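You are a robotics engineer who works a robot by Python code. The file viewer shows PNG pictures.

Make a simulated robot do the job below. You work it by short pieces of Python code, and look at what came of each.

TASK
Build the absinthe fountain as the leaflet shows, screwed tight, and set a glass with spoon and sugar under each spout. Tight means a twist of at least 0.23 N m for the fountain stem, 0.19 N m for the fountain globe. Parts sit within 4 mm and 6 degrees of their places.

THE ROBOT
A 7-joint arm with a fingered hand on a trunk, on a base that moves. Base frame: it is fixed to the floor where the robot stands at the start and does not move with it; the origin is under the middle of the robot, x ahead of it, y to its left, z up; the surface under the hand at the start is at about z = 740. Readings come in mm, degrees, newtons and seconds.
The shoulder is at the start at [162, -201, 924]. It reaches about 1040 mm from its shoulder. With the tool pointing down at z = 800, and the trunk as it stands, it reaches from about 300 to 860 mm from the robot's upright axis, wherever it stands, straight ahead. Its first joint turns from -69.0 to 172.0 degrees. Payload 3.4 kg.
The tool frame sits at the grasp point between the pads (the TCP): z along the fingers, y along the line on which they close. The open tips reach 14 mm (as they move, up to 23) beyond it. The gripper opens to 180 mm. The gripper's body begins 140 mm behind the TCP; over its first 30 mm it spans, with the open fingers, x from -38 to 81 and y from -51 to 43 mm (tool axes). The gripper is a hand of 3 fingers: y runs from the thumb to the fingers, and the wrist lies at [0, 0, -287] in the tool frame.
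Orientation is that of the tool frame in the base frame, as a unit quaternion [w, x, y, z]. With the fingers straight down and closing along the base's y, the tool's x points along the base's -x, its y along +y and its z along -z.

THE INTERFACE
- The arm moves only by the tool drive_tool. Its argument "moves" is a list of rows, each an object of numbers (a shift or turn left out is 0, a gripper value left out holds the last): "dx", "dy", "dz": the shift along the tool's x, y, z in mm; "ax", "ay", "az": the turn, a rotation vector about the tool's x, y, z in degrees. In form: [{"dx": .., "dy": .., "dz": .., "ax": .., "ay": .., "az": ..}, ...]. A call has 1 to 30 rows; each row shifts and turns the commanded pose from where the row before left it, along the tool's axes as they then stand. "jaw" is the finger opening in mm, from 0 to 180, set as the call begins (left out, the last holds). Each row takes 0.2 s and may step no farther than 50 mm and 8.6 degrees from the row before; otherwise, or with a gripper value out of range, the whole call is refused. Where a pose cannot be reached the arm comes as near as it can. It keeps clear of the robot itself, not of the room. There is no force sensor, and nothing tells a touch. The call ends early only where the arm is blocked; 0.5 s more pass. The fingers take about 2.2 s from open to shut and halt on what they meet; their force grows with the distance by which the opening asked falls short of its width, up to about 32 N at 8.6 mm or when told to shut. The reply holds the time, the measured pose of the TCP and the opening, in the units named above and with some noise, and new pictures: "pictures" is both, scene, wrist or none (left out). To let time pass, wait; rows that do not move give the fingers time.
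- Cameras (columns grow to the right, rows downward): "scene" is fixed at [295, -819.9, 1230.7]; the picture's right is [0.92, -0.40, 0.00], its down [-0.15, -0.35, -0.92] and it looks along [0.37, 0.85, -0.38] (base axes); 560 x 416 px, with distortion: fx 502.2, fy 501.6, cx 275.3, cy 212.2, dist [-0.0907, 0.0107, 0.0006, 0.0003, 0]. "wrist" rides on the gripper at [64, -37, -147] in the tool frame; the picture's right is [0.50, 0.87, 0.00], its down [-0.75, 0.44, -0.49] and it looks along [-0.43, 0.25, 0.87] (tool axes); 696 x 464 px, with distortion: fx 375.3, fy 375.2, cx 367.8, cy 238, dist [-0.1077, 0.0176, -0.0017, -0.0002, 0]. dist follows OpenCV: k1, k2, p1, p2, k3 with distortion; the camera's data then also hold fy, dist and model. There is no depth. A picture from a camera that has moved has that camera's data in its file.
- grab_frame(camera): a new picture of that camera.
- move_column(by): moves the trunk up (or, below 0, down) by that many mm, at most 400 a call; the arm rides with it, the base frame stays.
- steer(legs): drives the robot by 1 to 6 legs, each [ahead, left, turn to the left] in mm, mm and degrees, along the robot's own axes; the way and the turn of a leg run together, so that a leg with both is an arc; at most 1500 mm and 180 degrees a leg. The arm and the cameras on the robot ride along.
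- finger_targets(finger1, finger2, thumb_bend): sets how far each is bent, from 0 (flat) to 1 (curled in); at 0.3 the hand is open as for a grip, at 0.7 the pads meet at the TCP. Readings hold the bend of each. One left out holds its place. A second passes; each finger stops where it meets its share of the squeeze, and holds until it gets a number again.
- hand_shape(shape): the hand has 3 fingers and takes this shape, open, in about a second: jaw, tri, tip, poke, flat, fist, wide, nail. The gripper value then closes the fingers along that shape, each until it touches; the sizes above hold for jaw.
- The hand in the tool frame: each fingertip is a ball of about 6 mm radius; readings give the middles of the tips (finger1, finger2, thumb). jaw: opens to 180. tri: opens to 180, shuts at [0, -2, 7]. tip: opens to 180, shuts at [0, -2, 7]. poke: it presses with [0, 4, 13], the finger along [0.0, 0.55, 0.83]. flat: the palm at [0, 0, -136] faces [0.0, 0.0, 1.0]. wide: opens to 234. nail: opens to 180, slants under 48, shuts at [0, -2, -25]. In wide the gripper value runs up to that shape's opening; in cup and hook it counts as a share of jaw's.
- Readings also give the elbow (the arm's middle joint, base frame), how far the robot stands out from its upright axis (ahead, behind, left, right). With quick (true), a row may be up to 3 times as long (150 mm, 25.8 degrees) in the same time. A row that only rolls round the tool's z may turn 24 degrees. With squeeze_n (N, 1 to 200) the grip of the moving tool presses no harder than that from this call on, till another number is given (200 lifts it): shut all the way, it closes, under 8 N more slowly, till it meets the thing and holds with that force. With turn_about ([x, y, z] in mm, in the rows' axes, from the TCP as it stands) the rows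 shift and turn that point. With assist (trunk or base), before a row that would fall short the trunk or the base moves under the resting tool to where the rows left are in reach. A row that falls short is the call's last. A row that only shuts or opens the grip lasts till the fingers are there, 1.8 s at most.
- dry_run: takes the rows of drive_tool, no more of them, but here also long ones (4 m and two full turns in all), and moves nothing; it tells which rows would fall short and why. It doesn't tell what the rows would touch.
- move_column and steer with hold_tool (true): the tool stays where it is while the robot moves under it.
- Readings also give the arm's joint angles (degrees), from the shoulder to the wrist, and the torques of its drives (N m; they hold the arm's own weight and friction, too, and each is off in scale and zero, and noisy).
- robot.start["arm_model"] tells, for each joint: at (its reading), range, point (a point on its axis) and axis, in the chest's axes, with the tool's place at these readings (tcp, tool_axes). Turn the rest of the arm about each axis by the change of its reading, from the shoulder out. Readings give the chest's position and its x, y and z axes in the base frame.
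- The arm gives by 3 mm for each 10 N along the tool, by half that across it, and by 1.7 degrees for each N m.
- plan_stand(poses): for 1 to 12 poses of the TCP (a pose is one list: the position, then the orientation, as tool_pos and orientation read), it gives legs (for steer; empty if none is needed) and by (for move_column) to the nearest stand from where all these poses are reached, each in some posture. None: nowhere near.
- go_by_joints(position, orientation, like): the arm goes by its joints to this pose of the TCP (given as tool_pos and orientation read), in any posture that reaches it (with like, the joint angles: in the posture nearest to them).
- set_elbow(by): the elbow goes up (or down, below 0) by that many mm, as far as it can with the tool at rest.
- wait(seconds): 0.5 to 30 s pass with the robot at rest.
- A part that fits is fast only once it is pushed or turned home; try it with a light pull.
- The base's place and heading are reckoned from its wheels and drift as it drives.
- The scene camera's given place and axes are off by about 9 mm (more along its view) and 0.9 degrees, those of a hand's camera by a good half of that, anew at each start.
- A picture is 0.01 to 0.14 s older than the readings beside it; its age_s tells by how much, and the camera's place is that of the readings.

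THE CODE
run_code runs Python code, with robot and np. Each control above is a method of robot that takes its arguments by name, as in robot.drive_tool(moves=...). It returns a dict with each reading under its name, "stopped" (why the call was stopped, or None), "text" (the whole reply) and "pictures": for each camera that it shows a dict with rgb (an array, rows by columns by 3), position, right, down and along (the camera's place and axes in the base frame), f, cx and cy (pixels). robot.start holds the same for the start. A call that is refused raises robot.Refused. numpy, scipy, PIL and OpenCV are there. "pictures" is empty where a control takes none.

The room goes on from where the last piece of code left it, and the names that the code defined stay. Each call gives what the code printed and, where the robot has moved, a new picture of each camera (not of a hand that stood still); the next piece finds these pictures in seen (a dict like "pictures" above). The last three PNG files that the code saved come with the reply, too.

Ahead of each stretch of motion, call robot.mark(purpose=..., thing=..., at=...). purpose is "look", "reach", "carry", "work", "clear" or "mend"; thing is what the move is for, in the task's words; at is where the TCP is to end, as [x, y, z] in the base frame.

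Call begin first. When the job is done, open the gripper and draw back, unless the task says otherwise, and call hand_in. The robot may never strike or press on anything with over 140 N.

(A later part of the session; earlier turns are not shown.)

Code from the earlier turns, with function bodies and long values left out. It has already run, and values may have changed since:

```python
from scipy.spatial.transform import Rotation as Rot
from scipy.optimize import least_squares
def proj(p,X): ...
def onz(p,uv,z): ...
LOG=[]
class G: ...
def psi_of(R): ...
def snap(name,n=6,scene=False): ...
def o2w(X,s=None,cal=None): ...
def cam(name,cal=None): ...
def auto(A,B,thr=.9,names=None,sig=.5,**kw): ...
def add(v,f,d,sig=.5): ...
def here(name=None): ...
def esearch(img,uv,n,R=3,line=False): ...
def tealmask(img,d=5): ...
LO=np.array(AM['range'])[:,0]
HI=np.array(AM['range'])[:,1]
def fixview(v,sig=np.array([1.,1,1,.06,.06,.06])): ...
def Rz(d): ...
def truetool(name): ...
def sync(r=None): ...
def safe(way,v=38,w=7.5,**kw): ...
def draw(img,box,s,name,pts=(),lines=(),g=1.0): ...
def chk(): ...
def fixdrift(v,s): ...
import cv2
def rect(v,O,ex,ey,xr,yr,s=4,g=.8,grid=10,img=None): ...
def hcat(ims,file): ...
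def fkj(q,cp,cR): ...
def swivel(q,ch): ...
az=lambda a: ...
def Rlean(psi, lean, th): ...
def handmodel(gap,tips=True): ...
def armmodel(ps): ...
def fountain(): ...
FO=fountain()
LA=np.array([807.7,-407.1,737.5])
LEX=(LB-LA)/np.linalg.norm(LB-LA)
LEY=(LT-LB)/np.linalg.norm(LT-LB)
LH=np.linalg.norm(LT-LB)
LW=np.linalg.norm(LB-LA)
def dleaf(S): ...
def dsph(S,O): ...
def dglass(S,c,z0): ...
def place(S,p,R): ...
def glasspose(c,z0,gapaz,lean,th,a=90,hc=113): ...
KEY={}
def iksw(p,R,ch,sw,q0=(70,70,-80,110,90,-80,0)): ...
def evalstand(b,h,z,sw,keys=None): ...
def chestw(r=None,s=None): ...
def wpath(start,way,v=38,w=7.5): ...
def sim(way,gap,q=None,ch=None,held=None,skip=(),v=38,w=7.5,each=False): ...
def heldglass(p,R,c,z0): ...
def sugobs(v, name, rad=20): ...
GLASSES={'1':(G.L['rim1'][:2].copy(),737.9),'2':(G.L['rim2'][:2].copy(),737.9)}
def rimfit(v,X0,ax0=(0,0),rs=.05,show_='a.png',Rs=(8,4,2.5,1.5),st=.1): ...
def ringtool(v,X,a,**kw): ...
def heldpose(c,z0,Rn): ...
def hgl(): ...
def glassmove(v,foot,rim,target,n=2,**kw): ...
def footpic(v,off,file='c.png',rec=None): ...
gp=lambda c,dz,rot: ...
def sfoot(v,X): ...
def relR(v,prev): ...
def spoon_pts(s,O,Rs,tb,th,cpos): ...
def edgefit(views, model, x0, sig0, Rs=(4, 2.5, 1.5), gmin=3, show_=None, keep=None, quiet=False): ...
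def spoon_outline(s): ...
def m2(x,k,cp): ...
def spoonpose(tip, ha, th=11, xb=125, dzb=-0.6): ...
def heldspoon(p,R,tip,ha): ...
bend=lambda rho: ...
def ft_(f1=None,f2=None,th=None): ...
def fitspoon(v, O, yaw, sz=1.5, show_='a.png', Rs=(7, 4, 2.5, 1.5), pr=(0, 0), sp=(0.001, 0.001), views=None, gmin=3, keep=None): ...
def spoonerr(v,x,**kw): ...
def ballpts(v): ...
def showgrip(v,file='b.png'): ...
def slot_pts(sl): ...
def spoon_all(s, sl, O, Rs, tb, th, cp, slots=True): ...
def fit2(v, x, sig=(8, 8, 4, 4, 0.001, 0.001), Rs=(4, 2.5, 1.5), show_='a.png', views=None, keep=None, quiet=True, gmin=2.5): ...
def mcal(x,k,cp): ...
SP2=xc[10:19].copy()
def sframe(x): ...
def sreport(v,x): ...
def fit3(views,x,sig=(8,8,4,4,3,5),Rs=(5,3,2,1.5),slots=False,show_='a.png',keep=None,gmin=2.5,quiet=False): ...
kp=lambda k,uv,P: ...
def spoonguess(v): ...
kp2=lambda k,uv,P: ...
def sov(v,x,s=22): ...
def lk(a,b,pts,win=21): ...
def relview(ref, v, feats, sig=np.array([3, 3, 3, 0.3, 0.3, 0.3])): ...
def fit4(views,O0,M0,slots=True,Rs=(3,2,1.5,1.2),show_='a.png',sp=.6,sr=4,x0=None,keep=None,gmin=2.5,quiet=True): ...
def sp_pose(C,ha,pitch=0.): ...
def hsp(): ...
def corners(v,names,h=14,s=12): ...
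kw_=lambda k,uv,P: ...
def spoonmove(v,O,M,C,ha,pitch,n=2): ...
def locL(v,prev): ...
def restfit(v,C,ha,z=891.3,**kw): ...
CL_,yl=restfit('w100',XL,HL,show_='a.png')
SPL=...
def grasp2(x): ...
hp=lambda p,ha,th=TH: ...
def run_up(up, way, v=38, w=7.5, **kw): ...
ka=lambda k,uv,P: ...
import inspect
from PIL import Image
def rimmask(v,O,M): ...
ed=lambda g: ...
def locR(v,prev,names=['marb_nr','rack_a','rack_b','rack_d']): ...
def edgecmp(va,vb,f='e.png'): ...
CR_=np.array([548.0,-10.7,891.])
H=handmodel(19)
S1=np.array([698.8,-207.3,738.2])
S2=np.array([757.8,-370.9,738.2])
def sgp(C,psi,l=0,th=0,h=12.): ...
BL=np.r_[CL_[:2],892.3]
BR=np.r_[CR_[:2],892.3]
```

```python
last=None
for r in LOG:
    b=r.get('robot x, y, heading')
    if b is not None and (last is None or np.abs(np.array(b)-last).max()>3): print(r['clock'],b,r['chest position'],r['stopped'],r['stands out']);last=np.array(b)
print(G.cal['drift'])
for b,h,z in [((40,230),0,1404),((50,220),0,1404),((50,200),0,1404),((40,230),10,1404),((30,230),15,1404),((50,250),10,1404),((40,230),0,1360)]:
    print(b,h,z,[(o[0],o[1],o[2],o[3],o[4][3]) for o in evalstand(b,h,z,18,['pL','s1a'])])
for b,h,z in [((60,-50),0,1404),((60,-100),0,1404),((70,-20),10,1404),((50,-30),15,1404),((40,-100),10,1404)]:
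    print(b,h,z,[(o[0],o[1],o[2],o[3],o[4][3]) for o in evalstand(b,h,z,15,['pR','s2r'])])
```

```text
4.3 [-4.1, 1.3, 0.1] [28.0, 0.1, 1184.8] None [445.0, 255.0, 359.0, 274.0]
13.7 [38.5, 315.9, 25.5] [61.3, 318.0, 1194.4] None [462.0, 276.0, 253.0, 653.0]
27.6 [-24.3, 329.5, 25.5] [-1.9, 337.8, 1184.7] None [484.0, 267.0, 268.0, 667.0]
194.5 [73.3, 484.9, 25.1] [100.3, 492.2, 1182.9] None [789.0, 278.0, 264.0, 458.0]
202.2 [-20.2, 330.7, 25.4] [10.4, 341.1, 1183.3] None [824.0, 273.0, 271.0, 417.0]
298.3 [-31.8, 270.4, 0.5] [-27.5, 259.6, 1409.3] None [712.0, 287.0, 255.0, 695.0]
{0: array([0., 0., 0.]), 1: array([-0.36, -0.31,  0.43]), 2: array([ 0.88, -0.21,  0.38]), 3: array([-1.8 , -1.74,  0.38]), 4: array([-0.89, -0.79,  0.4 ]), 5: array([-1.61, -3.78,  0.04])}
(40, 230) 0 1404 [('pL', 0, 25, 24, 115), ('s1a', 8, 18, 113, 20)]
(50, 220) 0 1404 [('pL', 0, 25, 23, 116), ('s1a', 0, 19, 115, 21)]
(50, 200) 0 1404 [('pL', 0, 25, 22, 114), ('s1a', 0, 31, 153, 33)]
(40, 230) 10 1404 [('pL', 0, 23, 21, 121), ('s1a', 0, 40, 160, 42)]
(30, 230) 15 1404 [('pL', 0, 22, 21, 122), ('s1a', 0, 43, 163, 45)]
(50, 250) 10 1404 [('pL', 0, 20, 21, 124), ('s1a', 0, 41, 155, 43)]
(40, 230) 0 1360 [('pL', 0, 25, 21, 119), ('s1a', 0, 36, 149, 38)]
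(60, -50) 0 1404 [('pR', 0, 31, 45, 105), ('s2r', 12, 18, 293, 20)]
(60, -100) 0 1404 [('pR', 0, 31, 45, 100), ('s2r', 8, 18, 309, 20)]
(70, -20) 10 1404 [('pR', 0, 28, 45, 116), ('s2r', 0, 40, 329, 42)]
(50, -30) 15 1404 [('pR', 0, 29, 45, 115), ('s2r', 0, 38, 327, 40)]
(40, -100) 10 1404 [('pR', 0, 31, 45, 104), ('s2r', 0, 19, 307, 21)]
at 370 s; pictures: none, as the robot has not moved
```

```python
def spoonsph(C,ha):
    h,_=spoon_outline(SP2);h=h[::2];q=np.vstack([h,h*[1,-1],h*[1,0],h*[1,.5],h*[1,-.5]]);M=Rz(ha);O=np.array(C,float)-az(ha)*47.3
    return np.c_[O+np.c_[q,np.full(len(q),.65)]@M.T,np.full(len(q),1.)]
SPR=spoonsph(CR_,240.1)
p0,R0=truetool('w110');print(p0)
dB=np.array([85,-57,0.])
Rp=Rlean(65.4,92.6,3)
way=[(p0+[0,0,9],R0),(p0+[0,-1,24],R0),([535,-118,935],Rlean(40,70,6)),([585,-145,890],Rlean(56,85,4)),(np.r_[S1[:2],830]-dB,Rp)]
qq=sim(way,[28,28,58],each=True)
ps=wpath((p0,R0),way,10,3);H=handmodel([28,28,58]);print([round(dsph(place(H,p,R),SPR),1) for p,R in ps])
c=chestw();ch6=(c[0]+dB,c[1])
pk=sgp(S1,65.4,92.6,3)
q1=sim([pk],36,q=qq,ch=ch6)
pl=sgp(BL,43,115,6)
wayL=[(pk[0]+[0,0,60],pk[1]),([600,-170,900],Rlean(62,100,3)),([420,-80,950],Rlean(55,120,3)),([340,100,960],Rlean(48,130,4)),([370,290,950],Rlean(43,115,6)),(pl[0]+az(104)*100+[0,0,14],pl[1]),(pl[0]+[0,0,8],pl[1])]
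q2=sim(wayL,19,q=q1,ch=ch6,each=True)
```

```text
[505.41 -81.64 901.03]
[505. -82. 924.] [ 63.  44. 999. 279.  35. 906.  39.   0.] [  81.   53. -108.   99.   78.  -75.  -10.] 13
[ 524. -107.  934.] [ 97.  43. 999. 272.  46. 916.  41.   0.] [  81.   55. -106.   96.   79.  -74.   -7.] 13
[ 549. -128.  929.] [121.  43. 999. 252.  50. 911.  42.   0.] [  81.   54. -105.   90.   81.  -72.   -5.] 13
[ 574. -141.  904.] [133.  53. 999. 221.  51. 886.  42.   0.] [  78.   50. -105.   81.   82.  -68.   -3.] 14
[ 595. -147.  875.] [139.  71. 999. 191.  54. 857.  43.   0.] [  75.   46. -104.   72.   84.  -65.   -1.] 15
[ 608. -150.  846.] [134.  69. 999. 167.  56. 829.  43.   0.] [  72.   42. -104.   64.   85.  -63.   -1.] 16
[ 614. -150.  830.] [128.  64. 999. 155.  58. 813.  44.   0.] [  70.   39. -103.   59.   86.  -62.   -1.] 17
7 rows; arm-F,hand-F,held-F,leaf,glass,zmin,qmargin [ 63.  43. 999. 155.  35. 813.  39.] ikerr 0.0 end q [  70.   39. -103.   59.   86.  -62.   -1.] sw 17 end [128.  64. 999. 155.  58. 813.  44.]
[np.float64(6.8), np.float64(13.3), np.float64(20.3), np.float64(21.8), np.float64(21.4), np.float64(22.8), np.float64(25.0), np.float64(28.4), np.float64(31.5), np.float64(34.7), np.float64(38.1), np.float64(42.1), np.float64(47.5), np.float64(52.4), np.float64(55.0), np.float64(58.1), np.float64(61.6), np.float64(64.3), np.float64(67.0), np.float64(68.1), np.float64(69.8), np.float64(71.7), np.float64(72.8)]
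2 rows; arm-F,hand-F,held-F,leaf,glass,zmin,qmargin [155. 146. 999.  49. 116. 740.  37.] ikerr 0.0 end q [  63.   29. -101.   39.   90.  -57.  -11.] sw 19 end [155. 149. 999.  49. 116. 740.  37.]
[ 699. -207.  780.] [171. 146. 999.  65. 122. 762.  44.   0.] [  65.   33. -103.   47.   88.  -58.   -7.] 18
[ 699. -207.  815.] [193. 146. 999.  83. 138. 798.  44.   0.] [  69.   38. -103.   56.   87.  -60.   -2.] 17
[ 688. -203.  844.] [204. 140. 999. 106. 148. 826.  43.   0.] [  72.   43. -104.   66.   85.  -62.    2.] 17
[ 658. -192.  869.] [198. 126. 999. 143. 127. 852.  41.   0.] [  75.   49. -106.   79.   81.  -63.    8.] 16
[ 622. -179.  889.] [182. 115. 999. 182. 102. 872.  40.   0.] [  77.   55. -107.   91.   78.  -65.   14.] 15
[ 590. -166.  904.] [165.  88. 999. 216.  81. 887.  40.   0.] [  78.   59. -107.  101.   75.  -66.   19.] 14
[ 557. -153.  917.] [150.  66. 999. 249.  69. 899.  35.   0.] [  79.   63. -108.  109.   72.  -68.   22.] 13
[ 521. -139.  928.] [138.  59. 999. 284.  64. 910.  27.   0.] [  79.   67. -109.  117.   69.  -69.   26.] 12
[ 485. -123.  937.] [131.  71. 999. 317.  71. 920.  19.   0.] [  79.   70. -110.  125.   66.  -71.   30.] 11
[ 453. -106.  944.] [127.  85. 999. 347.  85. 927.  12.   0.] [  79.   72. -110.  132.   63.  -72.   33.] 10
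[426. -86. 949.] [123. 100. 999. 370.  99. 932.   7.   0.] [  78.   72. -111.  137.   60.  -74.   37.] 9
[405. -62. 952.] [118.  97. 999. 387. 104. 935.   3.   0.] [  77.   71. -112.  141.   57.  -75.   41.] 8
[384. -31. 955.] [113.  91. 999. 403. 112. 938.  -1.   0.] [  76.   68. -113.  145.   54.  -78.   47.] 7
[365.   4. 957.] [110.  85. 999. 417. 126. 940.  -4.   0.] [  74.   63. -113.  148.   52.  -81.   53.] 4
[350.  41. 959.] [112.  74. 999. 431. 144. 942.  -5.   0.] [  73.   56. -113.  149.   51.  -84.   59.] 2
[342.  79. 960.] [115.  65. 999. 442. 156. 943.  -5.   0.] [  72.   49. -113.  149.   51.  -87.   65.] -1
[340. 115. 960.] [115.  59. 999. 450. 136. 942.  -3.   0.] [  72.   42. -112.  147.   53.  -89.   69.] -3
[342. 157. 959.] [106.  63. 999. 458. 113. 941.   0.   0.] [  72.   33. -110.  144.   56.  -90.   72.] -5
[347. 200. 958.] [ 92.  75. 999. 468.  95. 940.   5.   0.] [  72.   26. -108.  139.   60.  -91.   73.] -7
[354. 241. 955.] [ 72.  74. 999. 479.  86. 937.  11.   0.] [  72.   19. -107.  133.   62.  -92.   73.] -8
[362. 273. 952.] [ 54.  83. 999. 469.  85. 934.  16.   0.] [  72.   14. -105.  128.   64.  -92.   72.] -8
[374. 294. 949.] [ 45.  85. 999. 465.  83. 931.  20.   0.] [  72.   11. -105.  124.   65.  -92.   70.] -8
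[410. 308. 939.] [ 34.  73. 999. 463.  65. 921.  25.   0.] [  72.    9. -104.  117.   66.  -90.   65.] -7
[452. 318. 928.] [ 24.  73. 999. 440.  53. 910.  28.   0.] [  72.    8. -104.  109.   67.  -87.   58.] -6
[471. 315. 924.] [ 19.  66. 999. 423.  43. 905.  29.   0.] [  72.    8. -104.  106.   67.  -86.   56.] -5
[482. 284. 921.] [ 24.  36. 999. 395.  19. 902.  30.   0.] [  73.   12. -104.  108.   67.  -85.   54.] -4
[487. 245. 919.] [ 17.  14. 999. 366.  12. 901.  31.   0.] [  73.   18. -105.  111.   66.  -84.   52.] -3
[488. 222. 919.] [ 13.  15. 999. 352.  15. 901.  30.   0.] [  73.   21. -105.  114.   65.  -84.   51.] -2
28 rows; arm-F,hand-F,held-F,leaf,glass,zmin,qmargin [ 13.  14. 999.  65.  12. 762.  -5.] ikerr 0.0 end q [  73.   21. -105.  114.   65.  -84.   51.] sw -2 end [ 13.  15. 999. 352.  15. 901.  30.]
at 370 s; pictures: none, as the robot has not moved
```

```python
print(onz(cam('w107'),(0,68),738))
def basenow():
    b=G.r['robot x, y, heading'];return o2w(np.array([b[0],b[1],0.]))[:2],b[2]+G.cal['drift'][G.stand][2]
def leg_to(b1,h1,b0=None,h0=None):
    if b0 is None: b0,h0=basenow()
    d=Rz(-h0)[:2,:2]@(np.array(b1,float)-b0);t=np.radians(h1-h0)
    if abs(t)<1e-6: return [d[0],d[1],0.]
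    A=np.array([[np.sin(t),-(1-np.cos(t))],[1-np.cos(t),np.sin(t)]])/t;u=np.linalg.solve(A,d);return [u[0],u[1],h1-h0]
def ride(q,ch,leg,gap,b0,h0,n=10,held=None):
    out=[];H=handmodel(gap)
    for s in np.linspace(0,1,n+1):
        t=np.radians(leg[2])*s;A=np.eye(2)*s if abs(leg[2])<1e-6 else np.array([[np.sin(t),-(1-np.cos(t))],[1-np.cos(t),np.sin(t)]])/np.radians(leg[2])
        b=b0+Rz(h0)[:2,:2]@A@np.array(leg[:2]);Q=Rz(leg[2]*s);c=(np.r_[b,0]+Q@(ch[0]-np.r_[b0,0]),Q@ch[1])
        P,R,pts,_=fkj(q,*c);Am=armmodel(pts);Hh=place(H,P,R);al=np.vstack([Am,Hh])
        out.append([*P,dsph(Am,FO),dsph(Hh,FO),dleaf(al),min(dglass(al,*GLASSES[k]) for k in GLASSES),min(dsph(Hh,SPR),dsph(Hh,SPL))])
    print(np.round(out).astype(int),'psi',round(psi_of(R),1),'elbow',pts[3].round());return c
b0,h0=basenow();print(b0,h0)
way=[([522,-122,937],Rlean(18,250,1))]
qq=sim([(p0+[0,0,9],R0),(p0+[0,-1,24],R0)]+way,[28,28,58])
leg=leg_to((62,35),12);print(leg)
ch7=ride(qq,chestw(),leg,[28,28,58],b0,h0)
# right cube
PSR=-18.;pkR=sgp(S1,PSR+59.4-37+0.7,280-23,1.5);plR=sgp(BR,PSR,280,3.5)
q1=sim([(pkR[0]+[0,0,45],pkR[1]),pkR],36,q=qq,ch=ch7)
wayR=[(pkR[0]+[0,0,50],pkR[1]),([650,-185,885],Rlean(-6,270,2.5)),(plR[0]+az(284.4)*105+[0,0,14],plR[1]),(plR[0]+az(284.4)*50+[0,0,12],plR[1]),(plR[0]+[0,0,8],plR[1])]
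q2=sim(wayR,19,q=q1,ch=ch7,each=True)
pkL=sgp(S2,43+59.4-18.6,115-41,3)
wayB=[(plR[0]+az(284.4)*50+[0,0,22],plR[1]),(plR[0]+az(284.4)*105+[0,0,22],plR[1]),([680,-270,900],Rlean(40,0,0)),(pkL[0]+[0,0,45],pkL[1]),pkL]
q3=sim(wayB,36,q=q2,ch=ch7,each=True)
```

```text
[ 426.5  -469.87  738.  ]
[-33.46 266.25] 0.5398612054503329
3 rows; arm-F,hand-F,held-F,leaf,glass,zmin,qmargin [ 71.  48. 999. 277.  39. 910.  39.] ikerr 0.0 end q [  81.   60. -105.   97.   83.  -67.  -32.] sw 13 end [144.  79. 999. 277.  66. 920.  42.]
[np.float64(69.75171779125243), np.float64(-240.69424399858423), np.float64(11.460138794549668)]
[[ 522 -122  937  144   79  277   66   29]
 [ 537 -135  937  156   83  265   72   33]
 [ 552 -147  937  169   90  254   80   45]
 [ 568 -159  937  183   99  241   89   58]
 [ 584 -171  937  196  109  229  101   74]
 [ 600 -183  937  211  121  217  113   91]
 [ 616 -194  937  226  135  204  127  109]
 [ 633 -205  937  240  149  191  142  127]
 [ 649 -215  937  256  165  178  157  145]
 [ 666 -225  937  271  181  164  173  163]
 [ 684 -235  937  287  197  151  188  181]] psi 6.5 elbow [ 401. -434. 1361.]
6 rows; arm-F,hand-F,held-F,leaf,glass,zmin,qmargin [204. 180. 999.  42. 145. 740.  39.] ikerr 0.0 end q [  65.   44. -108.   73.   82.  -51.  -38.] sw 21 end [204. 202. 999.  42. 151. 740.  39.]
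[ 699. -207.  781.] [212. 200. 999.  60. 152. 764.  39.   0.] [  68.   46. -108.   77.   81.  -52.  -37.] 20
[ 697. -207.  820.] [224. 187. 999.  82. 148. 804.  39.   0.] [  71.   50. -108.   83.   81.  -56.  -37.] 18
[ 676. -198.  858.] [224. 166. 999. 119. 138. 841.  39.   0.] [  75.   54. -108.   93.   79.  -59.  -37.] 16
[ 649. -184.  886.] [218. 146. 999. 156. 125. 869.  39.   0.] [  77.   58. -108.  101.   77.  -61.  -36.] 15
[ 619. -163.  907.] [199. 122. 999. 191. 102. 890.  35.   0.] [  79.   60. -109.  109.   75.  -63.  -35.] 13
[ 588. -134.  922.] [170.  99. 999. 224.  75. 905.  28.   0.] [  80.   60. -109.  116.   73.  -65.  -33.] 12
[ 570. -100.  925.] [137.  65. 999. 238.  44. 908.  25.   0.] [  80.   57. -109.  119.   72.  -66.  -30.] 10
[560. -59. 923.] [ 97.  29. 999. 241.  19. 906.  25.   0.] [  79.   52. -109.  119.   71.  -67.  -25.] 9
[552. -27. 921.] [ 66.  13. 999. 244.  14. 904.  25.   0.] [  78.   48. -109.  119.   70.  -67.  -21.] 8
[548. -11. 919.] [ 51.  16. 999. 246.  16. 902.  25.   0.] [  78.   46. -108.  119.   69.  -68.  -19.] 7
10 rows; arm-F,hand-F,held-F,leaf,glass,zmin,qmargin [ 51.  13. 999.  60.  14. 764.  25.] ikerr 0.0 end q [  78.   46. -108.  119.   69.  -68.  -19.] sw 7 end [ 51.  16. 999. 246.  16. 902.  25.]
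[553. -31. 928.] [ 73.  15. 999. 241.  24. 910.  24.   0.] [  79.   49. -108.  120.   70.  -68.  -21.] 8
[563. -69. 933.] [111.  35. 999. 240.  31. 915.  24.   0.] [  80.   54. -109.  120.   72.  -67.  -26.] 9
[ 573. -109.  933.] [148.  70. 999. 235.  54. 915.  25.   0.] [  81.   59. -109.  119.   73.  -66.  -31.] 10
[ 585. -137.  933.] [174.  96. 999. 225.  77. 915.  26.   0.] [  81.   61. -109.  118.   74.  -66.  -29.] 11
[ 598. -162.  931.] [197. 114. 999. 213.  96. 913.  29.   0.] [  80.   63. -108.  115.   75.  -66.  -25.] 12
[ 612. -184.  927.] [218. 128. 999. 199. 114. 910.  32.   0.] [  80.   63. -108.  112.   76.  -66.  -21.] 12
[ 627. -204.  923.] [238. 143. 999. 185. 132. 906.  35.   0.] [  80.   64. -107.  109.   77.  -65.  -17.] 13
[ 643. -223.  917.] [256. 160. 999. 170. 149. 900.  39.   0.] [  79.   63. -107.  105.   78.  -65.  -12.] 14
[ 658. -242.  911.] [271. 180. 999. 156. 167. 894.  40.   0.] [  79.   63. -107.  101.   79.  -65.   -8.] 14
[ 673. -260.  904.] [286. 202. 999. 142. 188. 888.  41.   0.] [  78.   62. -106.   96.   80.  -64.   -4.] 15
[ 688. -280.  896.] [301. 228. 999. 128. 210. 880.  41.   0.] [  77.   61. -106.   91.   82.  -64.   -0.] 16
[ 705. -304.  885.] [320. 259. 999. 112. 236. 868.  41.   0.] [  76.   59. -106.   85.   84.  -63.    3.] 17
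[ 724. -327.  870.] [340. 278. 999.  93. 265. 853.  42.   0.] [  74.   56. -105.   77.   86.  -62.    5.] 19
[ 740. -349.  851.] [354. 294. 999.  75. 285. 834.  43.   0.] [  72.   53. -104.   67.   89.  -61.    6.] 21
[ 753. -364.  829.] [354. 307. 999.  58. 291. 812.  43.   0.] [  70.   48. -104.   57.   92.  -60.    8.] 22
[ 758. -371.  804.] [334. 312. 999.  44. 289. 787.  44.   0.] [  67.   44. -103.   47.   94.  -59.   11.] 24
[ 758. -371.  775.] [302. 313. 999.  29. 284. 757.  35.   0.] [  63.   38. -101.   37.   96.  -58.    6.] 27
[ 758. -371.  757.] [245. 314. 999.  20. 281. 740.  18.   0.] [ 60.  30. -97.  20.  98. -59.  -4.] 104
18 rows; arm-F,hand-F,held-F,leaf,glass,zmin,qmargin [ 73.  15. 999.  20.  24. 740.  18.] ikerr 0.1 end q [ 60.  30. -97.  20.  98. -59.  -4.] sw 104 end [245. 314. 999.  20. 281. 740.  18.]
at 370 s; pictures: none, as the robot has not moved
```

```python
way=[([520,-124,935],Rlean(20,250,1))]
qq=sim([(p0+[0,0,9],R0),(p0+[0,-1,24],R0)]+way,[28,28,58])
B7=np.array([68.,15]);H7=15
leg=leg_to(B7,H7);print(leg)
ch7=ride(qq,chestw(),leg,[28,28,58],b0,h0,n=4)
q1=sim([(pkR[0]+[0,0,45],pkR[1]),pkR],36,q=qq,ch=ch7)
q2=sim(wayR,19,q=q1,ch=ch7)
q3=sim(wayB,36,q=q2,ch=ch7)
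wayC=[(pkL[0]+[0,0,40],pkL[1]),([680,-310,890],Rlean(74,90,3)),([530,-215,945],Rlean(60,110,4))]
q4=sim(wayC,19,q=q3,ch=ch7)
B8=np.array([-45.,345]);H8=12
leg2=leg_to(B8,H8,B7,H7);print(leg2)
ch8=ride(q4,ch7,leg2,19,B7,H7)
plL=sgp(BL,43,115,6)
wayL=[([375,220,955],Rlean(52,115,5)),([405,305,945],Rlean(45,115,6)),(plL[0]+az(104)*100+[0,0,14],plL[1]),(plL[0]+az(104)*50+[0,0,12],plL[1]),(plL[0]+[0,0,8],plL[1])]
q5=sim(wayL,19,q=q4,ch=ch8,each=True)
```

```text
3 rows; arm-F,hand-F,held-F,leaf,glass,zmin,qmargin [ 70.  47. 999. 278.  38. 909.  39.] ikerr 0.0 end q [  81.   61. -105.   98.   82.  -67.  -31.] sw 13 end [145.  80. 999. 278.  66. 918.  42.]
[np.float64(66.73947970363241), np.float64(-263.3596534939057), np.float64(14.460138794549668)]
[[ 520 -124  935  145   80  278   66   27]
 [ 563 -153  935  176   92  244   83   51]
 [ 608 -180  935  210  119  209  112   94]
 [ 654 -204  935  247  155  172  148  141]
 [ 701 -225  935  285  196  134  187  188]] psi 5.5 elbow [ 430. -437. 1360.]
6 rows; arm-F,hand-F,held-F,leaf,glass,zmin,qmargin [204. 180. 999.  42. 145. 740.  38.] ikerr 0.0 end q [  65.   47. -109.   78.   79.  -50.  -33.] sw 21 end [204. 202. 999.  42. 151. 740.  38.]
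10 rows; arm-F,hand-F,held-F,leaf,glass,zmin,qmargin [ 51.  13. 999.  60.  14. 764.  22.] ikerr 0.0 end q [  77.   48. -109.  121.   68.  -68.  -15.] sw 7 end [ 51.  16. 999. 246.  16. 902.  23.]
18 rows; arm-F,hand-F,held-F,leaf,glass,zmin,qmargin [ 73.  15. 999.  20.  24. 740.  22.] ikerr 0.0 end q [  62.   43. -103.   45.   95.  -54.   13.] sw 28 end [320. 314. 999.  20. 281. 740.  43.]
10 rows; arm-F,hand-F,held-F,leaf,glass,zmin,qmargin [211. 132. 999.  36. 136. 764.  12.] ikerr 0.0 end q [  80.   74. -112.  132.   63.  -73.   49.] sw 11 end [211. 132. 999. 293. 136. 928.  12.]
[np.float64(-32.84458269092837), np.float64(347.3010712209862), -3]
[[ 530 -215  945  211  132  293  136   91]
 [ 517 -185  945  183  106  301  112   64]
 [ 504 -154  945  155   83  309   90   44]
 [ 491 -124  945  129   66  318   73   35]
 [ 478  -93  945  105   52  326   62   38]
 [ 465  -63  945   83   51  333   59   41]
 [ 453  -32  945   65   39  341   58   55]
 [ 440   -1  945   52   26  349   61   67]
 [ 428   29  945   45   16  358   73   84]
 [ 416   60  945   45   12  370   90  105]
 [ 404   91  945   50   15  384   96  111]] psi 63.0 elbow [ 222. -183. 1366.]
[394. 113. 949.] [ 64.  20. 999. 399.  92. 931.  10.   0.] [  80.   72. -112.  134.   62.  -74.   51.] 10
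[382. 152. 953.] [ 86.  29. 999. 421.  87. 935.   7.   0.] [  79.   67. -112.  137.   61.  -77.   55.] 9
[376. 190. 955.] [106.  49. 999. 439.  77. 937.   7.   0.] [  79.   61. -111.  137.   62.  -78.   58.] 7
[375. 228. 955.] [114.  50. 999. 455.  71. 937.   8.   0.] [  79.   55. -111.  136.   62.  -80.   59.] 6
[385. 272. 952.] [112.  62. 999. 468.  69. 933.  12.   0.] [  79.   47. -110.  132.   64.  -80.   59.] 5
[404. 304. 945.] [101.  72. 999. 470.  69. 927.  18.   0.] [  80.   42. -109.  126.   66.  -80.   57.] 5
[441. 316. 932.] [ 85.  72. 999. 447.  56. 914.  26.   0.] [  79.   38. -109.  118.   68.  -78.   51.] 6
[468. 313. 925.] [ 77.  66. 999. 425.  44. 906.  31.   0.] [  79.   38. -109.  113.   69.  -77.   46.] 7
[477. 268. 923.] [ 63.  27. 999. 389.  18. 905.  29.   0.] [  80.   43. -110.  115.   68.  -75.   42.] 8
[484. 237. 921.] [ 49.  12. 999. 364.  12. 902.  29.   0.] [  80.   47. -110.  115.   68.  -74.   39.] 9
[488. 222. 919.] [ 40.  15. 999. 352.  15. 901.  29.   0.] [  80.   49. -110.  115.   68.  -73.   37.] 10
11 rows; arm-F,hand-F,held-F,leaf,glass,zmin,qmargin [ 40.  12. 999. 352.  12. 901.   7.] ikerr 0.0 end q [  80.   49. -110.  115.   68.  -73.   37.] sw 10 end [ 40.  15. 999. 352.  15. 901.  29.]
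at 370 s; pictures: none, as the robot has not moved
```

```python
robot.mark(purpose='clear',thing='spoon',at=[520,-124,935])
r=run_up([[0,0,9],[0,-1,24]],way)
snap('w111',8,True)
print(restfit('w111',CR_,240,z=891.))
```

```text
t 371.6 world [ 519.01 -123.45  936.18] err [-0.99  0.55  1.18] psi 20.4 roterr [-0.09 -0.49  0.37] gap 33.5 
  q [82.0, 61.7, -106.1, 99.0, 81.8, -66.6, -29.4] tau [18.02, 1.44, 8.04, 1.06, -0.85, 0.03, 0.0] elbow [202.7, -256.0, 1367.8] 
  tips [[17.6, 10.5, 7.7], [-17.6, 10.1, 6.9], [0.2, -35.1, 7.2]] 
w111 blade centre [546.  -11.6 892.1] yaw 239.8
(array([545.96, -11.61, 892.12]), np.float64(239.84638959925425))
at 372 s; pictures: scene, wrist, a.png
```

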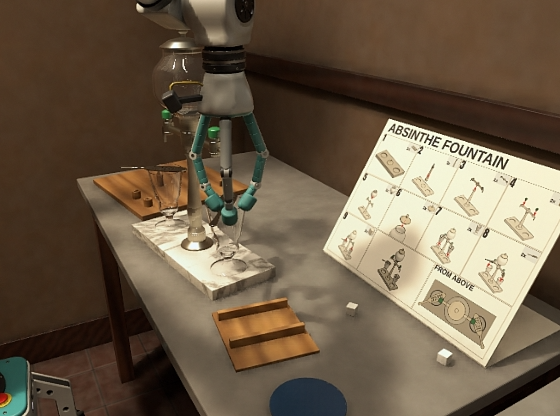

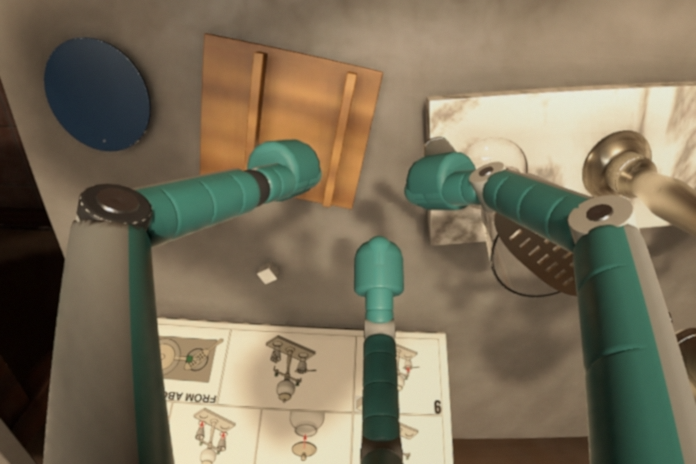

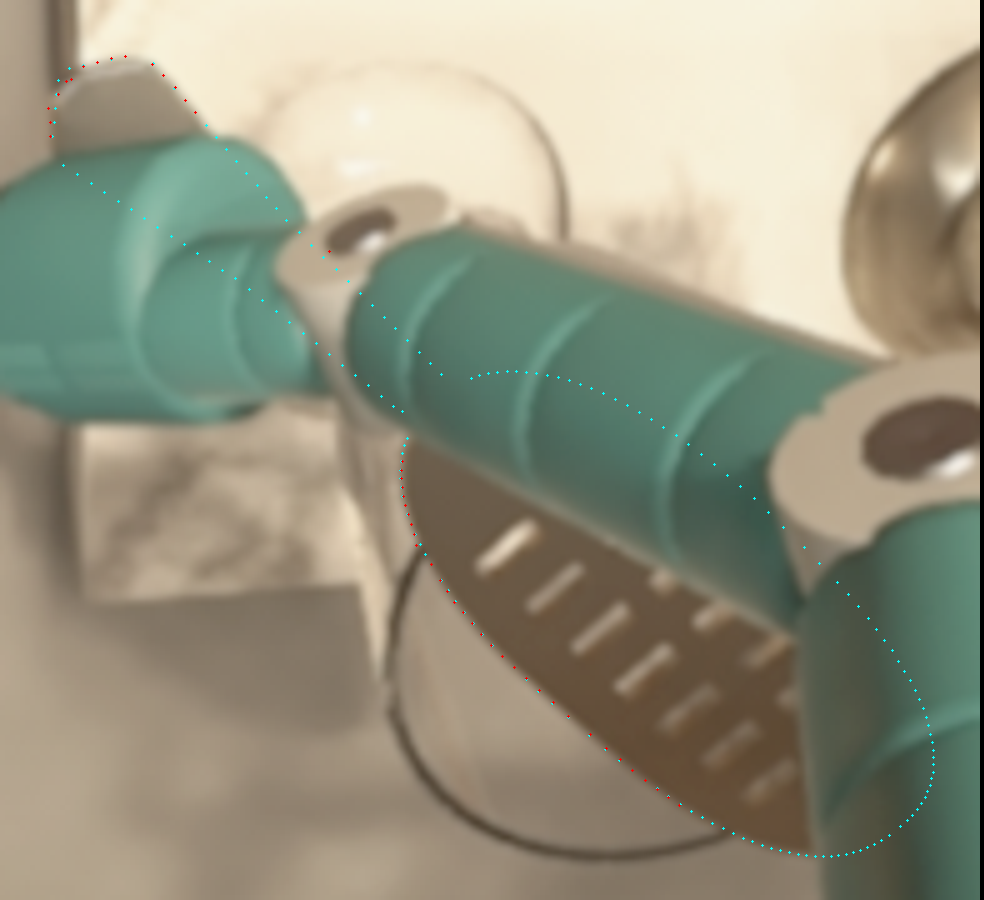

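```python
robot.mark(purpose='reach',thing='sugar cube',at=[699,-207,757])
leg=[round(float(x),1) for x in leg_to(B7,H7)];print(leg)
r=robot.steer(legs=[leg]);LOG.append(r);G.r=r
print(r['text'][:900])
G.cal['drift'][6]=G.cal['drift'][5].copy();G.stand=6
sync();snap('w112',10,True)
print(basenow(),here())
Image.fromarray(draw(cam('w112')['rgb'],(0,0,696,464),2,None,pts=[proj(cam('w112'),G.L[k])[0] for k in ['sug1','sug2','rack_a','rack_b','rack_c','rack_d','marb_nr','marb_fr']],g=.8)).save('b.png')
```

```text
[66.7, -263.4, 14.5]
clock: 374.2
tool_pos: [704.1, -217.5, 936.1]
orientation: [0.001, 0.05, 0.999, 0.01]
finger_gap: 33.5
shape: fingers
bend: [0.64, 0.64, 0.57]
fingertips: [[17.6, 10.5, 7.7], [-17.6, 10.1, 6.9], [0.2, -35.1, 7.2]]
joint angles: [81.9, 61.4, -106.0, 98.5, 82.4, -66.9, -29.9]
joint torques: [18.38, 2.13, 8.96, 0.47, -0.65, 0.04, -0.09]
elbow: [430.5, -425.1, 1365.3]
trunk travel left (down, up): [-511.0, 32.0]
robot x, y, heading: [73.1, 20.3, 15.2]
stands out: [618.0, 281.0, 261.0, 609.0]
chest position: [77.2, 13.1, 1403.8]
chest axes: [[0.9642, 0.2652, -0.0033], [-0.2651, 0.9642, 0.0055], [0.0047, -0.0045, 1.0]]
(array([71.61, 16.22]), np.float64(15.239861205450332)) (array([ 702.5 , -219.2 ,  935.16]), array([[-1.  ,  0.1 ,  0.  ],
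       [ 0.1 ,  0.99,  0.02],
       [ 0.  ,  0.02, -1.  ]]))
at 374 s; pictures: scene, wrist, b.png
```

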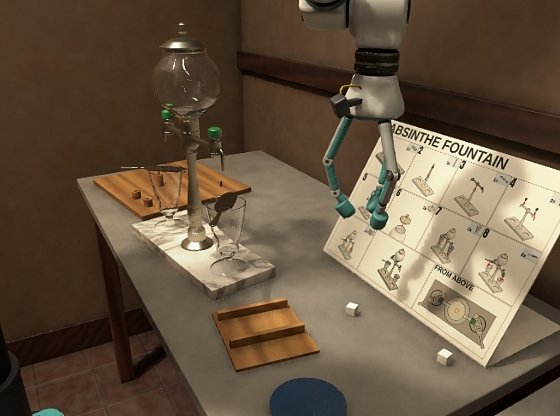

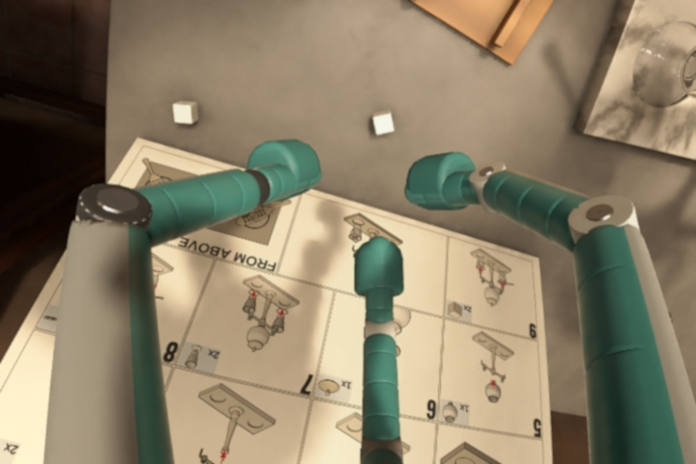

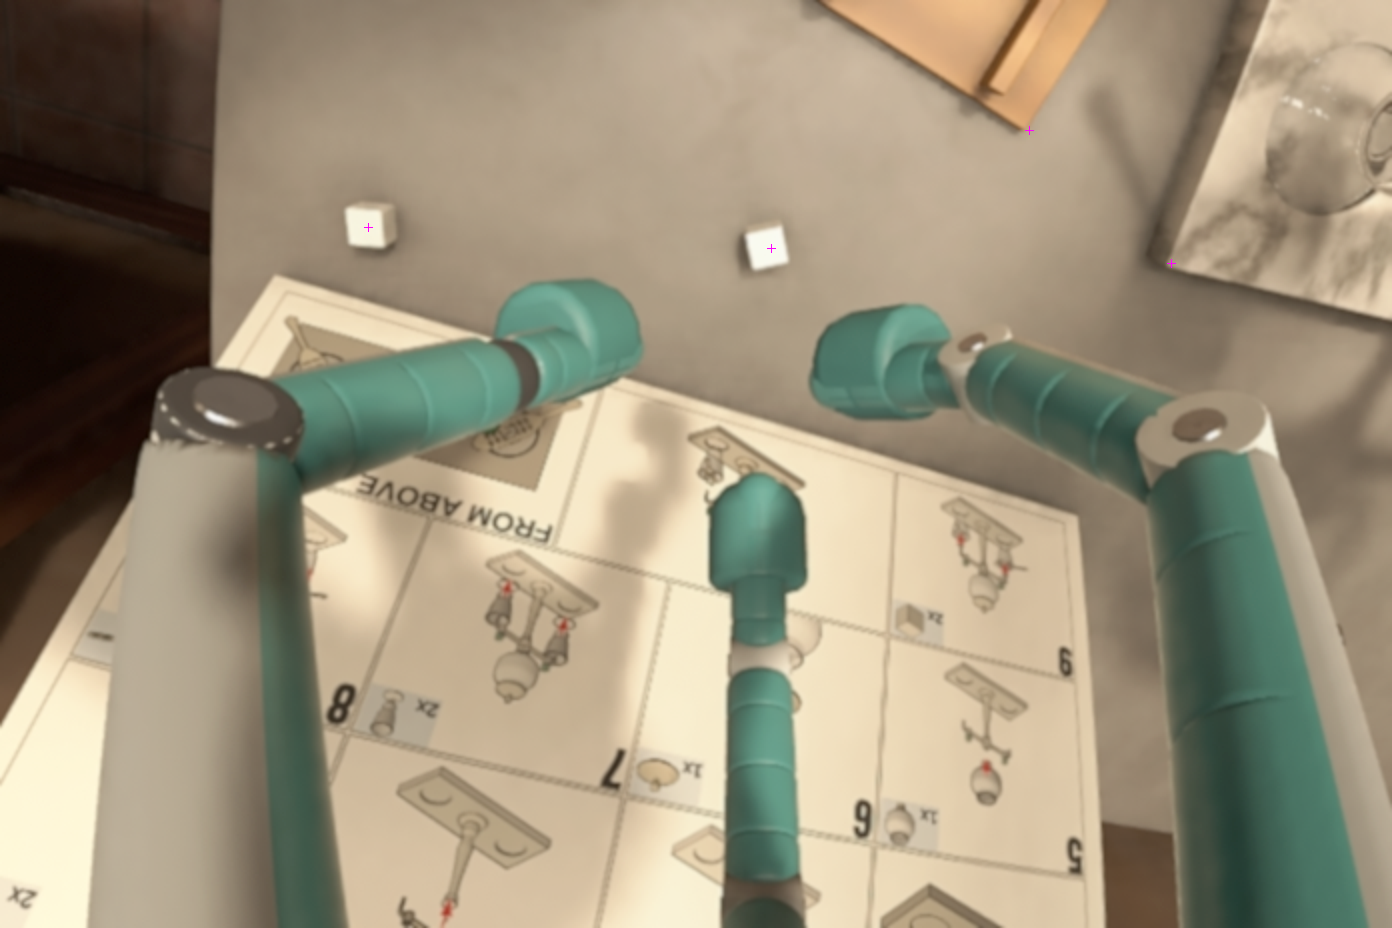

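```python
G.L['sug1']=np.array([698.8,-207.3,753.8])
sugobs('w112','sug1');sugobs('w112','sug2')
fs=corners('w112',['rack_d','marb_fr'],h=14,s=12)
print(LA,LEX,LEY,LW,LH)
ims=[rect(v,LA,LEX,LEY,(0,int(LW)),(0,130),s=3,grid=0) for v in('w111','w112')]
Image.fromarray(np.vstack(ims)).save('d.png')
```

```text
w112 sug1 [ 698.4  -209.63  753.8 ] size 15.2 15.3 yaw 36.4
w112 sug2 [ 758.19 -372.14  753.81] size 15.6 15.9 yaw 17.2
[ 807.7 -407.1  737.5] [-0.12  0.99  0.  ] [0.5  0.06 0.86] 419.9334471079912 306.2488032593428
at 374 s; pictures: b.png, d.png
```

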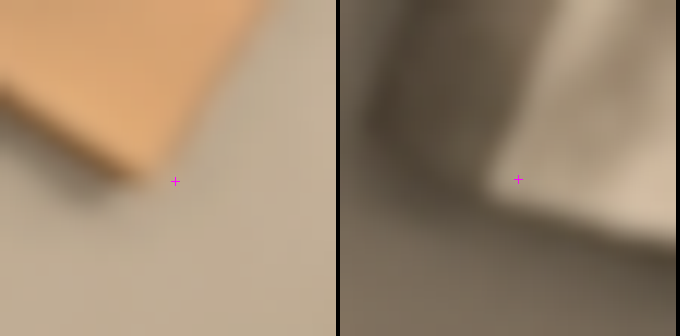

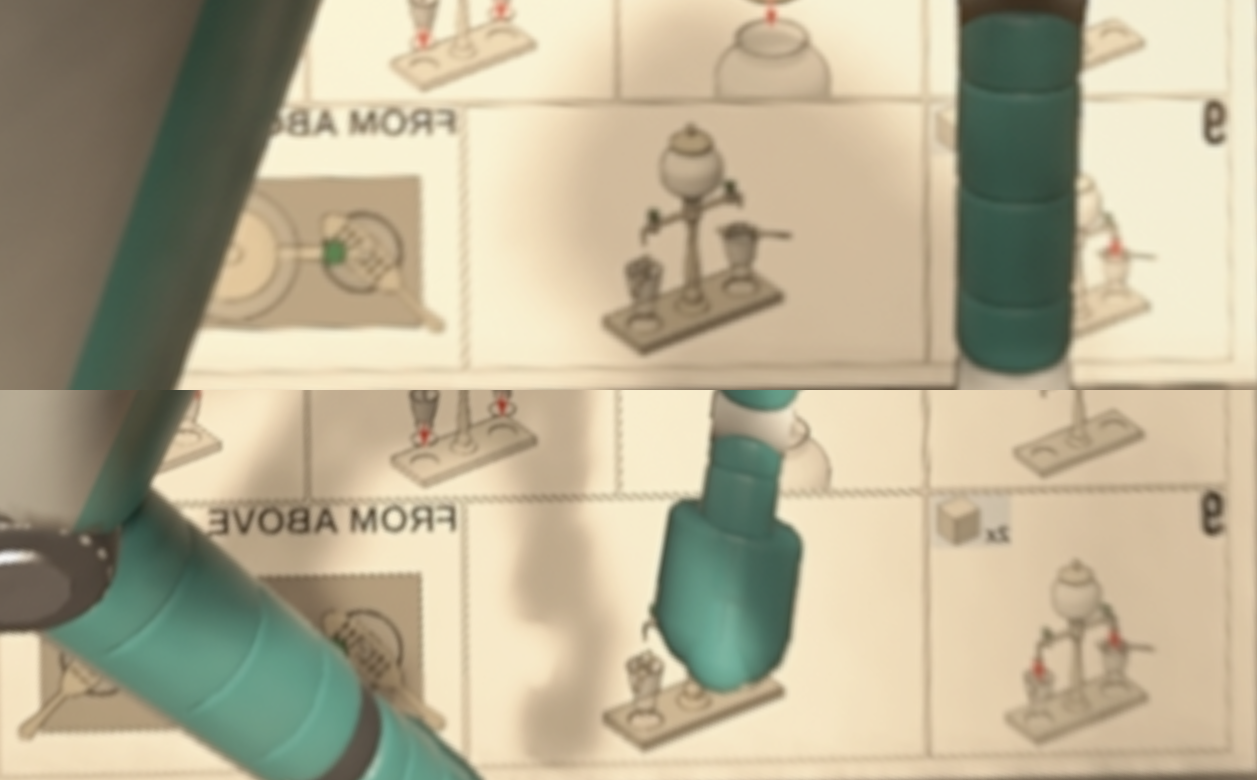

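```python
add('w112',fs['rack_d'],{'rack_d':(150,178)},.7);add('w112',fs['marb_fr'],{'marb_fr':(482,200)},.9)
fixdrift('w112',6)
print(truetool('w112')[0])
pkR=sgp(S1,PSR+59.4-37+0.7,280-23,1.5);print(pkR[0],psi_of(pkR[1]))
way=[(pkR[0]+[0,0,24],pkR[1])]
sim(way,36)
r=safe(way,jaw=36,squeeze_n=5)
snap('w113',12,True);sugobs('w113','sug1');print(truetool('w113')[0])
Image.fromarray(draw(cam('s_w113')['rgb'],(310,250,400,330),10,None,g=.8)).save('b.png')
```

```text
drift [-2.48 -2.19  0.08] view [ 0.02  0.35 -0.69 -0.   -0.   -0.  ] res [ 0.3  3.  -0.3 -0.5 -0.4 -0.   0.7 -2.2]
[ 701.87 -217.49  935.94]
[ 698.76 -207.48  757.2 ] 5.1
5 rows; arm-F,hand-F,held-F,leaf,glass,zmin,qmargin [212. 182. 999.  53. 146. 764.  38.] ikerr 0.0 end q [  68.   50. -109.   82.   79.  -51.  -32.] sw 21 end [212. 197. 999.  53. 148. 764.  38.]
t 376.2 world [ 698.62 -205.8   778.85] err [-0.14  1.68 -2.35] psi 5.1 roterr [ 0.15 -0.1  -0.03] gap 35.8 
  q [66.9, 50.7, -108.3, 82.4, 77.8, -51.4, -31.3] tau [20.41, 4.45, 7.1, 0.5, -0.46, -0.13, -0.08] elbow [448.5, -375.4, 1289.9] 
  tips [[20.1, 12.0, 7.6], [-20.6, 11.9, 7.0], [-0.3, -23.1, 6.2]] 
w113 sug1 [ 698.44 -207.79  753.8 ] size 15.4 15.8 yaw 36.9
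[ 698.62 -205.8   778.85]
at 376 s; pictures: scene, wrist, b.png
```

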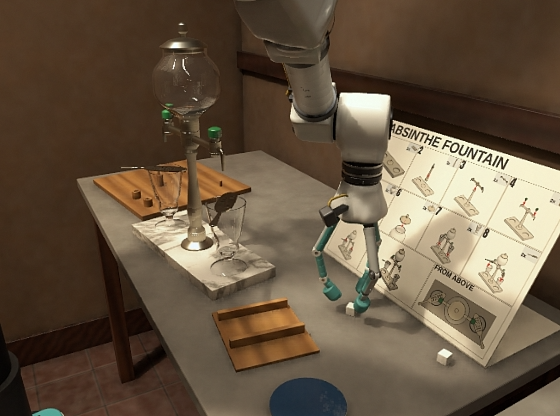

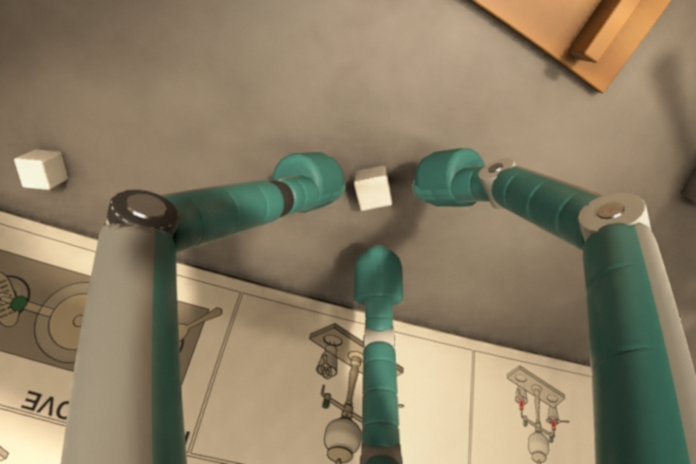

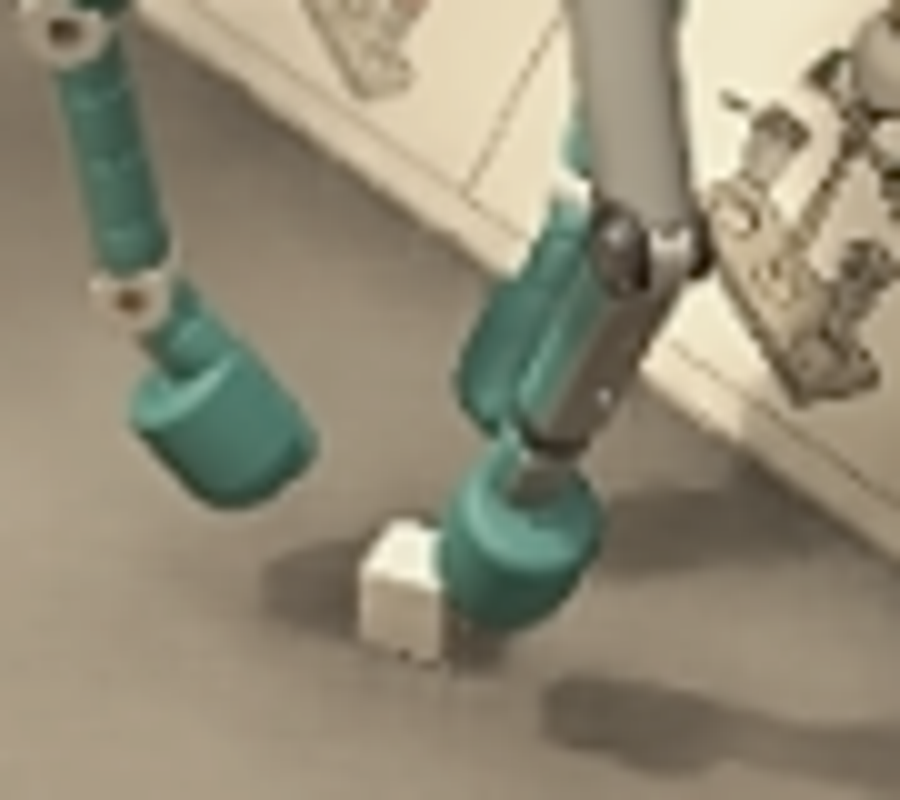

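```python
sugobs('w113','sug2');auto('w112','w113',names=['rack_d'])
fixview('w113');print(truetool('w113')[0])
Image.fromarray(rect('w113',LA+LEX*160,-LEX,LEY,(-170,160),(0,100),s=4,grid=0)).save('d.png')
```

```text
w113 sug2 [ 758.56 -370.09  753.81] size 16.0 16.0 yaw 17.9
rack_d [602.02  91.16] d [-2.09  0.52] 0.96 
w113 view fix [ 0.25 -0.01 -0.98 -0.   -0.02  0.07] res [ 0.3  3.2 -0.2 -2.5 -0.2 -0.1]
[ 698.07 -205.82  779.7 ]
at 376 s; pictures: d.png
```

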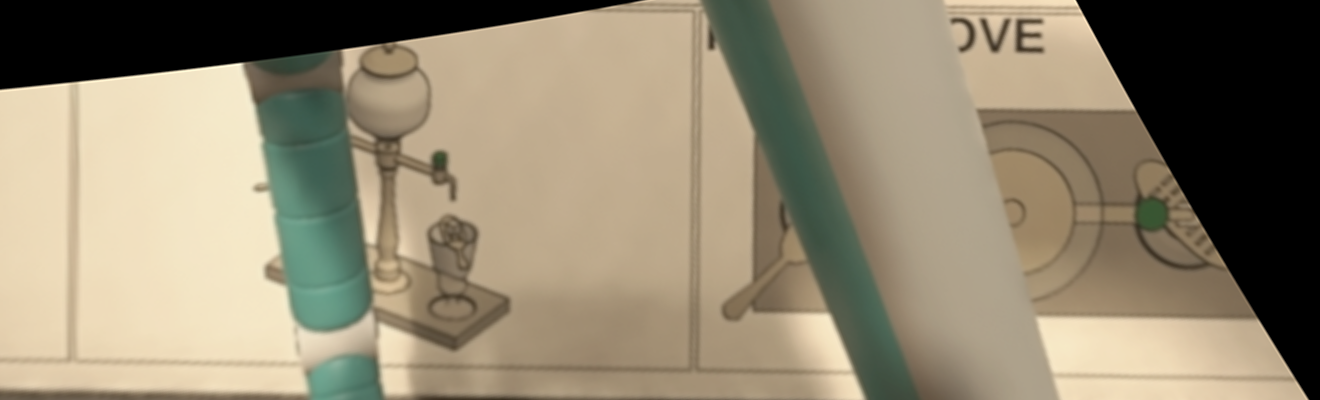

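```python
CV_=np.array([[i,j,k] for i in(-1,1) for j in(-1,1) for k in(-1,1)],float)
def cube_edges(C,M,a,cp):
    E=[]
    for ax in range(3):
        u,w=(ax+1)%3,(ax+2)%3
        for su in(-1,1):
            for sw_ in(-1,1):
                m=np.zeros(3);m[u]=su;m[w]=sw_;mid=C+M@m*a/2
                v1=(cp-mid)@M[:,u]*su/np.linalg.norm(cp-mid);v2=(cp-mid)@M[:,w]*sw_/np.linalg.norm(cp-mid)
                if max(v1,v2)>0: E.append((ax,m,min(v1,v2)>0,v1,v2))
    return E
def cubepose(x): return np.array(x[:3]),Rz(x[3])@Rot.from_euler('xy',x[4:6],degrees=True).as_matrix()
def cubefit(views,x0,sig=(4,4,.2,5,.01,.01,.5),Rs=(3,2,1.5),show_='a.png',gmin=3,inner=True,quiet=False,keep=None):
    # x: centre, yaw, two tilts, side
    x=np.array(x0,float);x0=x.copy();cams={v:cam(v) for v in views};tm={v:tealmask(cams[v]['rgb'],1 if v[0]=='s' else 2) for v in views};ts=np.linspace(-.72,.72,9)
    def pts(x,E):
        C,M=cubepose(x);P=np.vstack([C+(m+np.outer(ts,np.eye(3)[ax]))@M.T*x[6]/2 for ax,m,_,_,_ in E]);T=np.vstack([np.tile(M[:,ax],(len(ts),1)) for ax,*_ in E]);return P,T
    for R in Rs:
        D=[]
        for v in views:
            c=cams[v];E=[e for e in cube_edges(*cubepose(x),x[6],c['position']) if (not e[2] or (inner and min(e[3],e[4])>.2)) and not (0<max(e[3],e[4])<.15)]
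            P,T=pts(x,E);uv=proj(c,P);tg=proj(c,P+.3*T)-uv;n=np.c_[-tg[:,1],tg[:,0]];n/=np.linalg.norm(n,axis=1)[:,None]
            off,g=esearch(c['rgb'],uv,n,R if v[0]=='w' else min(R,1.5),False);ok=(g>gmin)&~tm[v][uv[:,1].astype(int),uv[:,0].astype(int)]
            if keep: ok&=keep(v,uv,P)
            D.append((v,E,ok,(uv+off[:,None]*n)[ok],n[ok],np.minimum(g[ok]/12,1)))
        def res(x): return np.concatenate([((proj(cams[v],pts(x,E)[0][ok])-e)*n).sum(1)*w/(.5 if v[0]=='w' else 1.) for v,E,ok,e,n,w in D if ok.any()]+[(x-x0)/np.array(sig)])
        o=least_squares(res,x,loss='cauchy');x=o.x
    ims=[]
    for v,E,ok,e,n,w in D:
        c=cams[v];A=proj(c,pts(x,E)[0]);m=A.mean(0).astype(int);h=36 if v[0]=='w' else 18;lo=m-h;s=360//h;im=draw(c['rgb'],(*lo,*(m+h)),s,None,g=.9)
        for q in A: cv2.circle(im,tuple(((q-lo+.5)*s-.5).round().astype(int).tolist()),2,(0,120,255),-1)
        for q in e: cv2.circle(im,tuple(((q-lo+.5)*s-.5).round().astype(int).tolist()),2,(255,0,0),-1)
        ims.append(im)
    if show_: hcat(ims,show_)
    if not quiet:
        print(views,'cube',x.round(2))
        if views[0][0]=='w':
            p,R=truetool(views[0]);C,M=cubepose(x);print('  in tool',(R.T@(C-p)).round(2),'balls in cube',((ballpts(views[0])-C)@M).round(1).tolist())
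    return x
xs=cubefit(['w113','s_w113'],[698.6,-207.5,746,37,0,0,15.6])
xs=cubefit(['w113'],[698.6,-207.5,746,37,0,0,15.6],show_='b.png')
x2s=cubefit(['w113'],[758.5,-370.3,746,18,0,0,15.6],show_='c.png')
```

```text
['w113', 's_w113'] cube [ 698.44 -207.6   746.05   34.69    0.     -0.     15.49]
  in tool [-0.35 -2.53 33.61] balls in cube [[-6.9, 23.9, 26.2], [24.3, -2.3, 27.0], [-13.7, -16.2, 26.9]]
['w113'] cube [ 698.47 -207.6   746.     34.86    0.     -0.     15.52]
  in tool [-0.38 -2.53 33.65] balls in cube [[-6.8, 23.9, 26.3], [24.3, -2.3, 27.1], [-13.8, -16.1, 27.0]]
['w113'] cube [ 758.95 -371.15  746.     14.28   -0.     -0.     15.21]
  in tool [ -75.27 -159.97   30.33] balls in cube [[-33.1, 193.4, 26.3], [5.3, 179.7, 27.1], [-25.5, 153.5, 27.0]]
at 376 s; pictures: a.png, b.png, c.png
```

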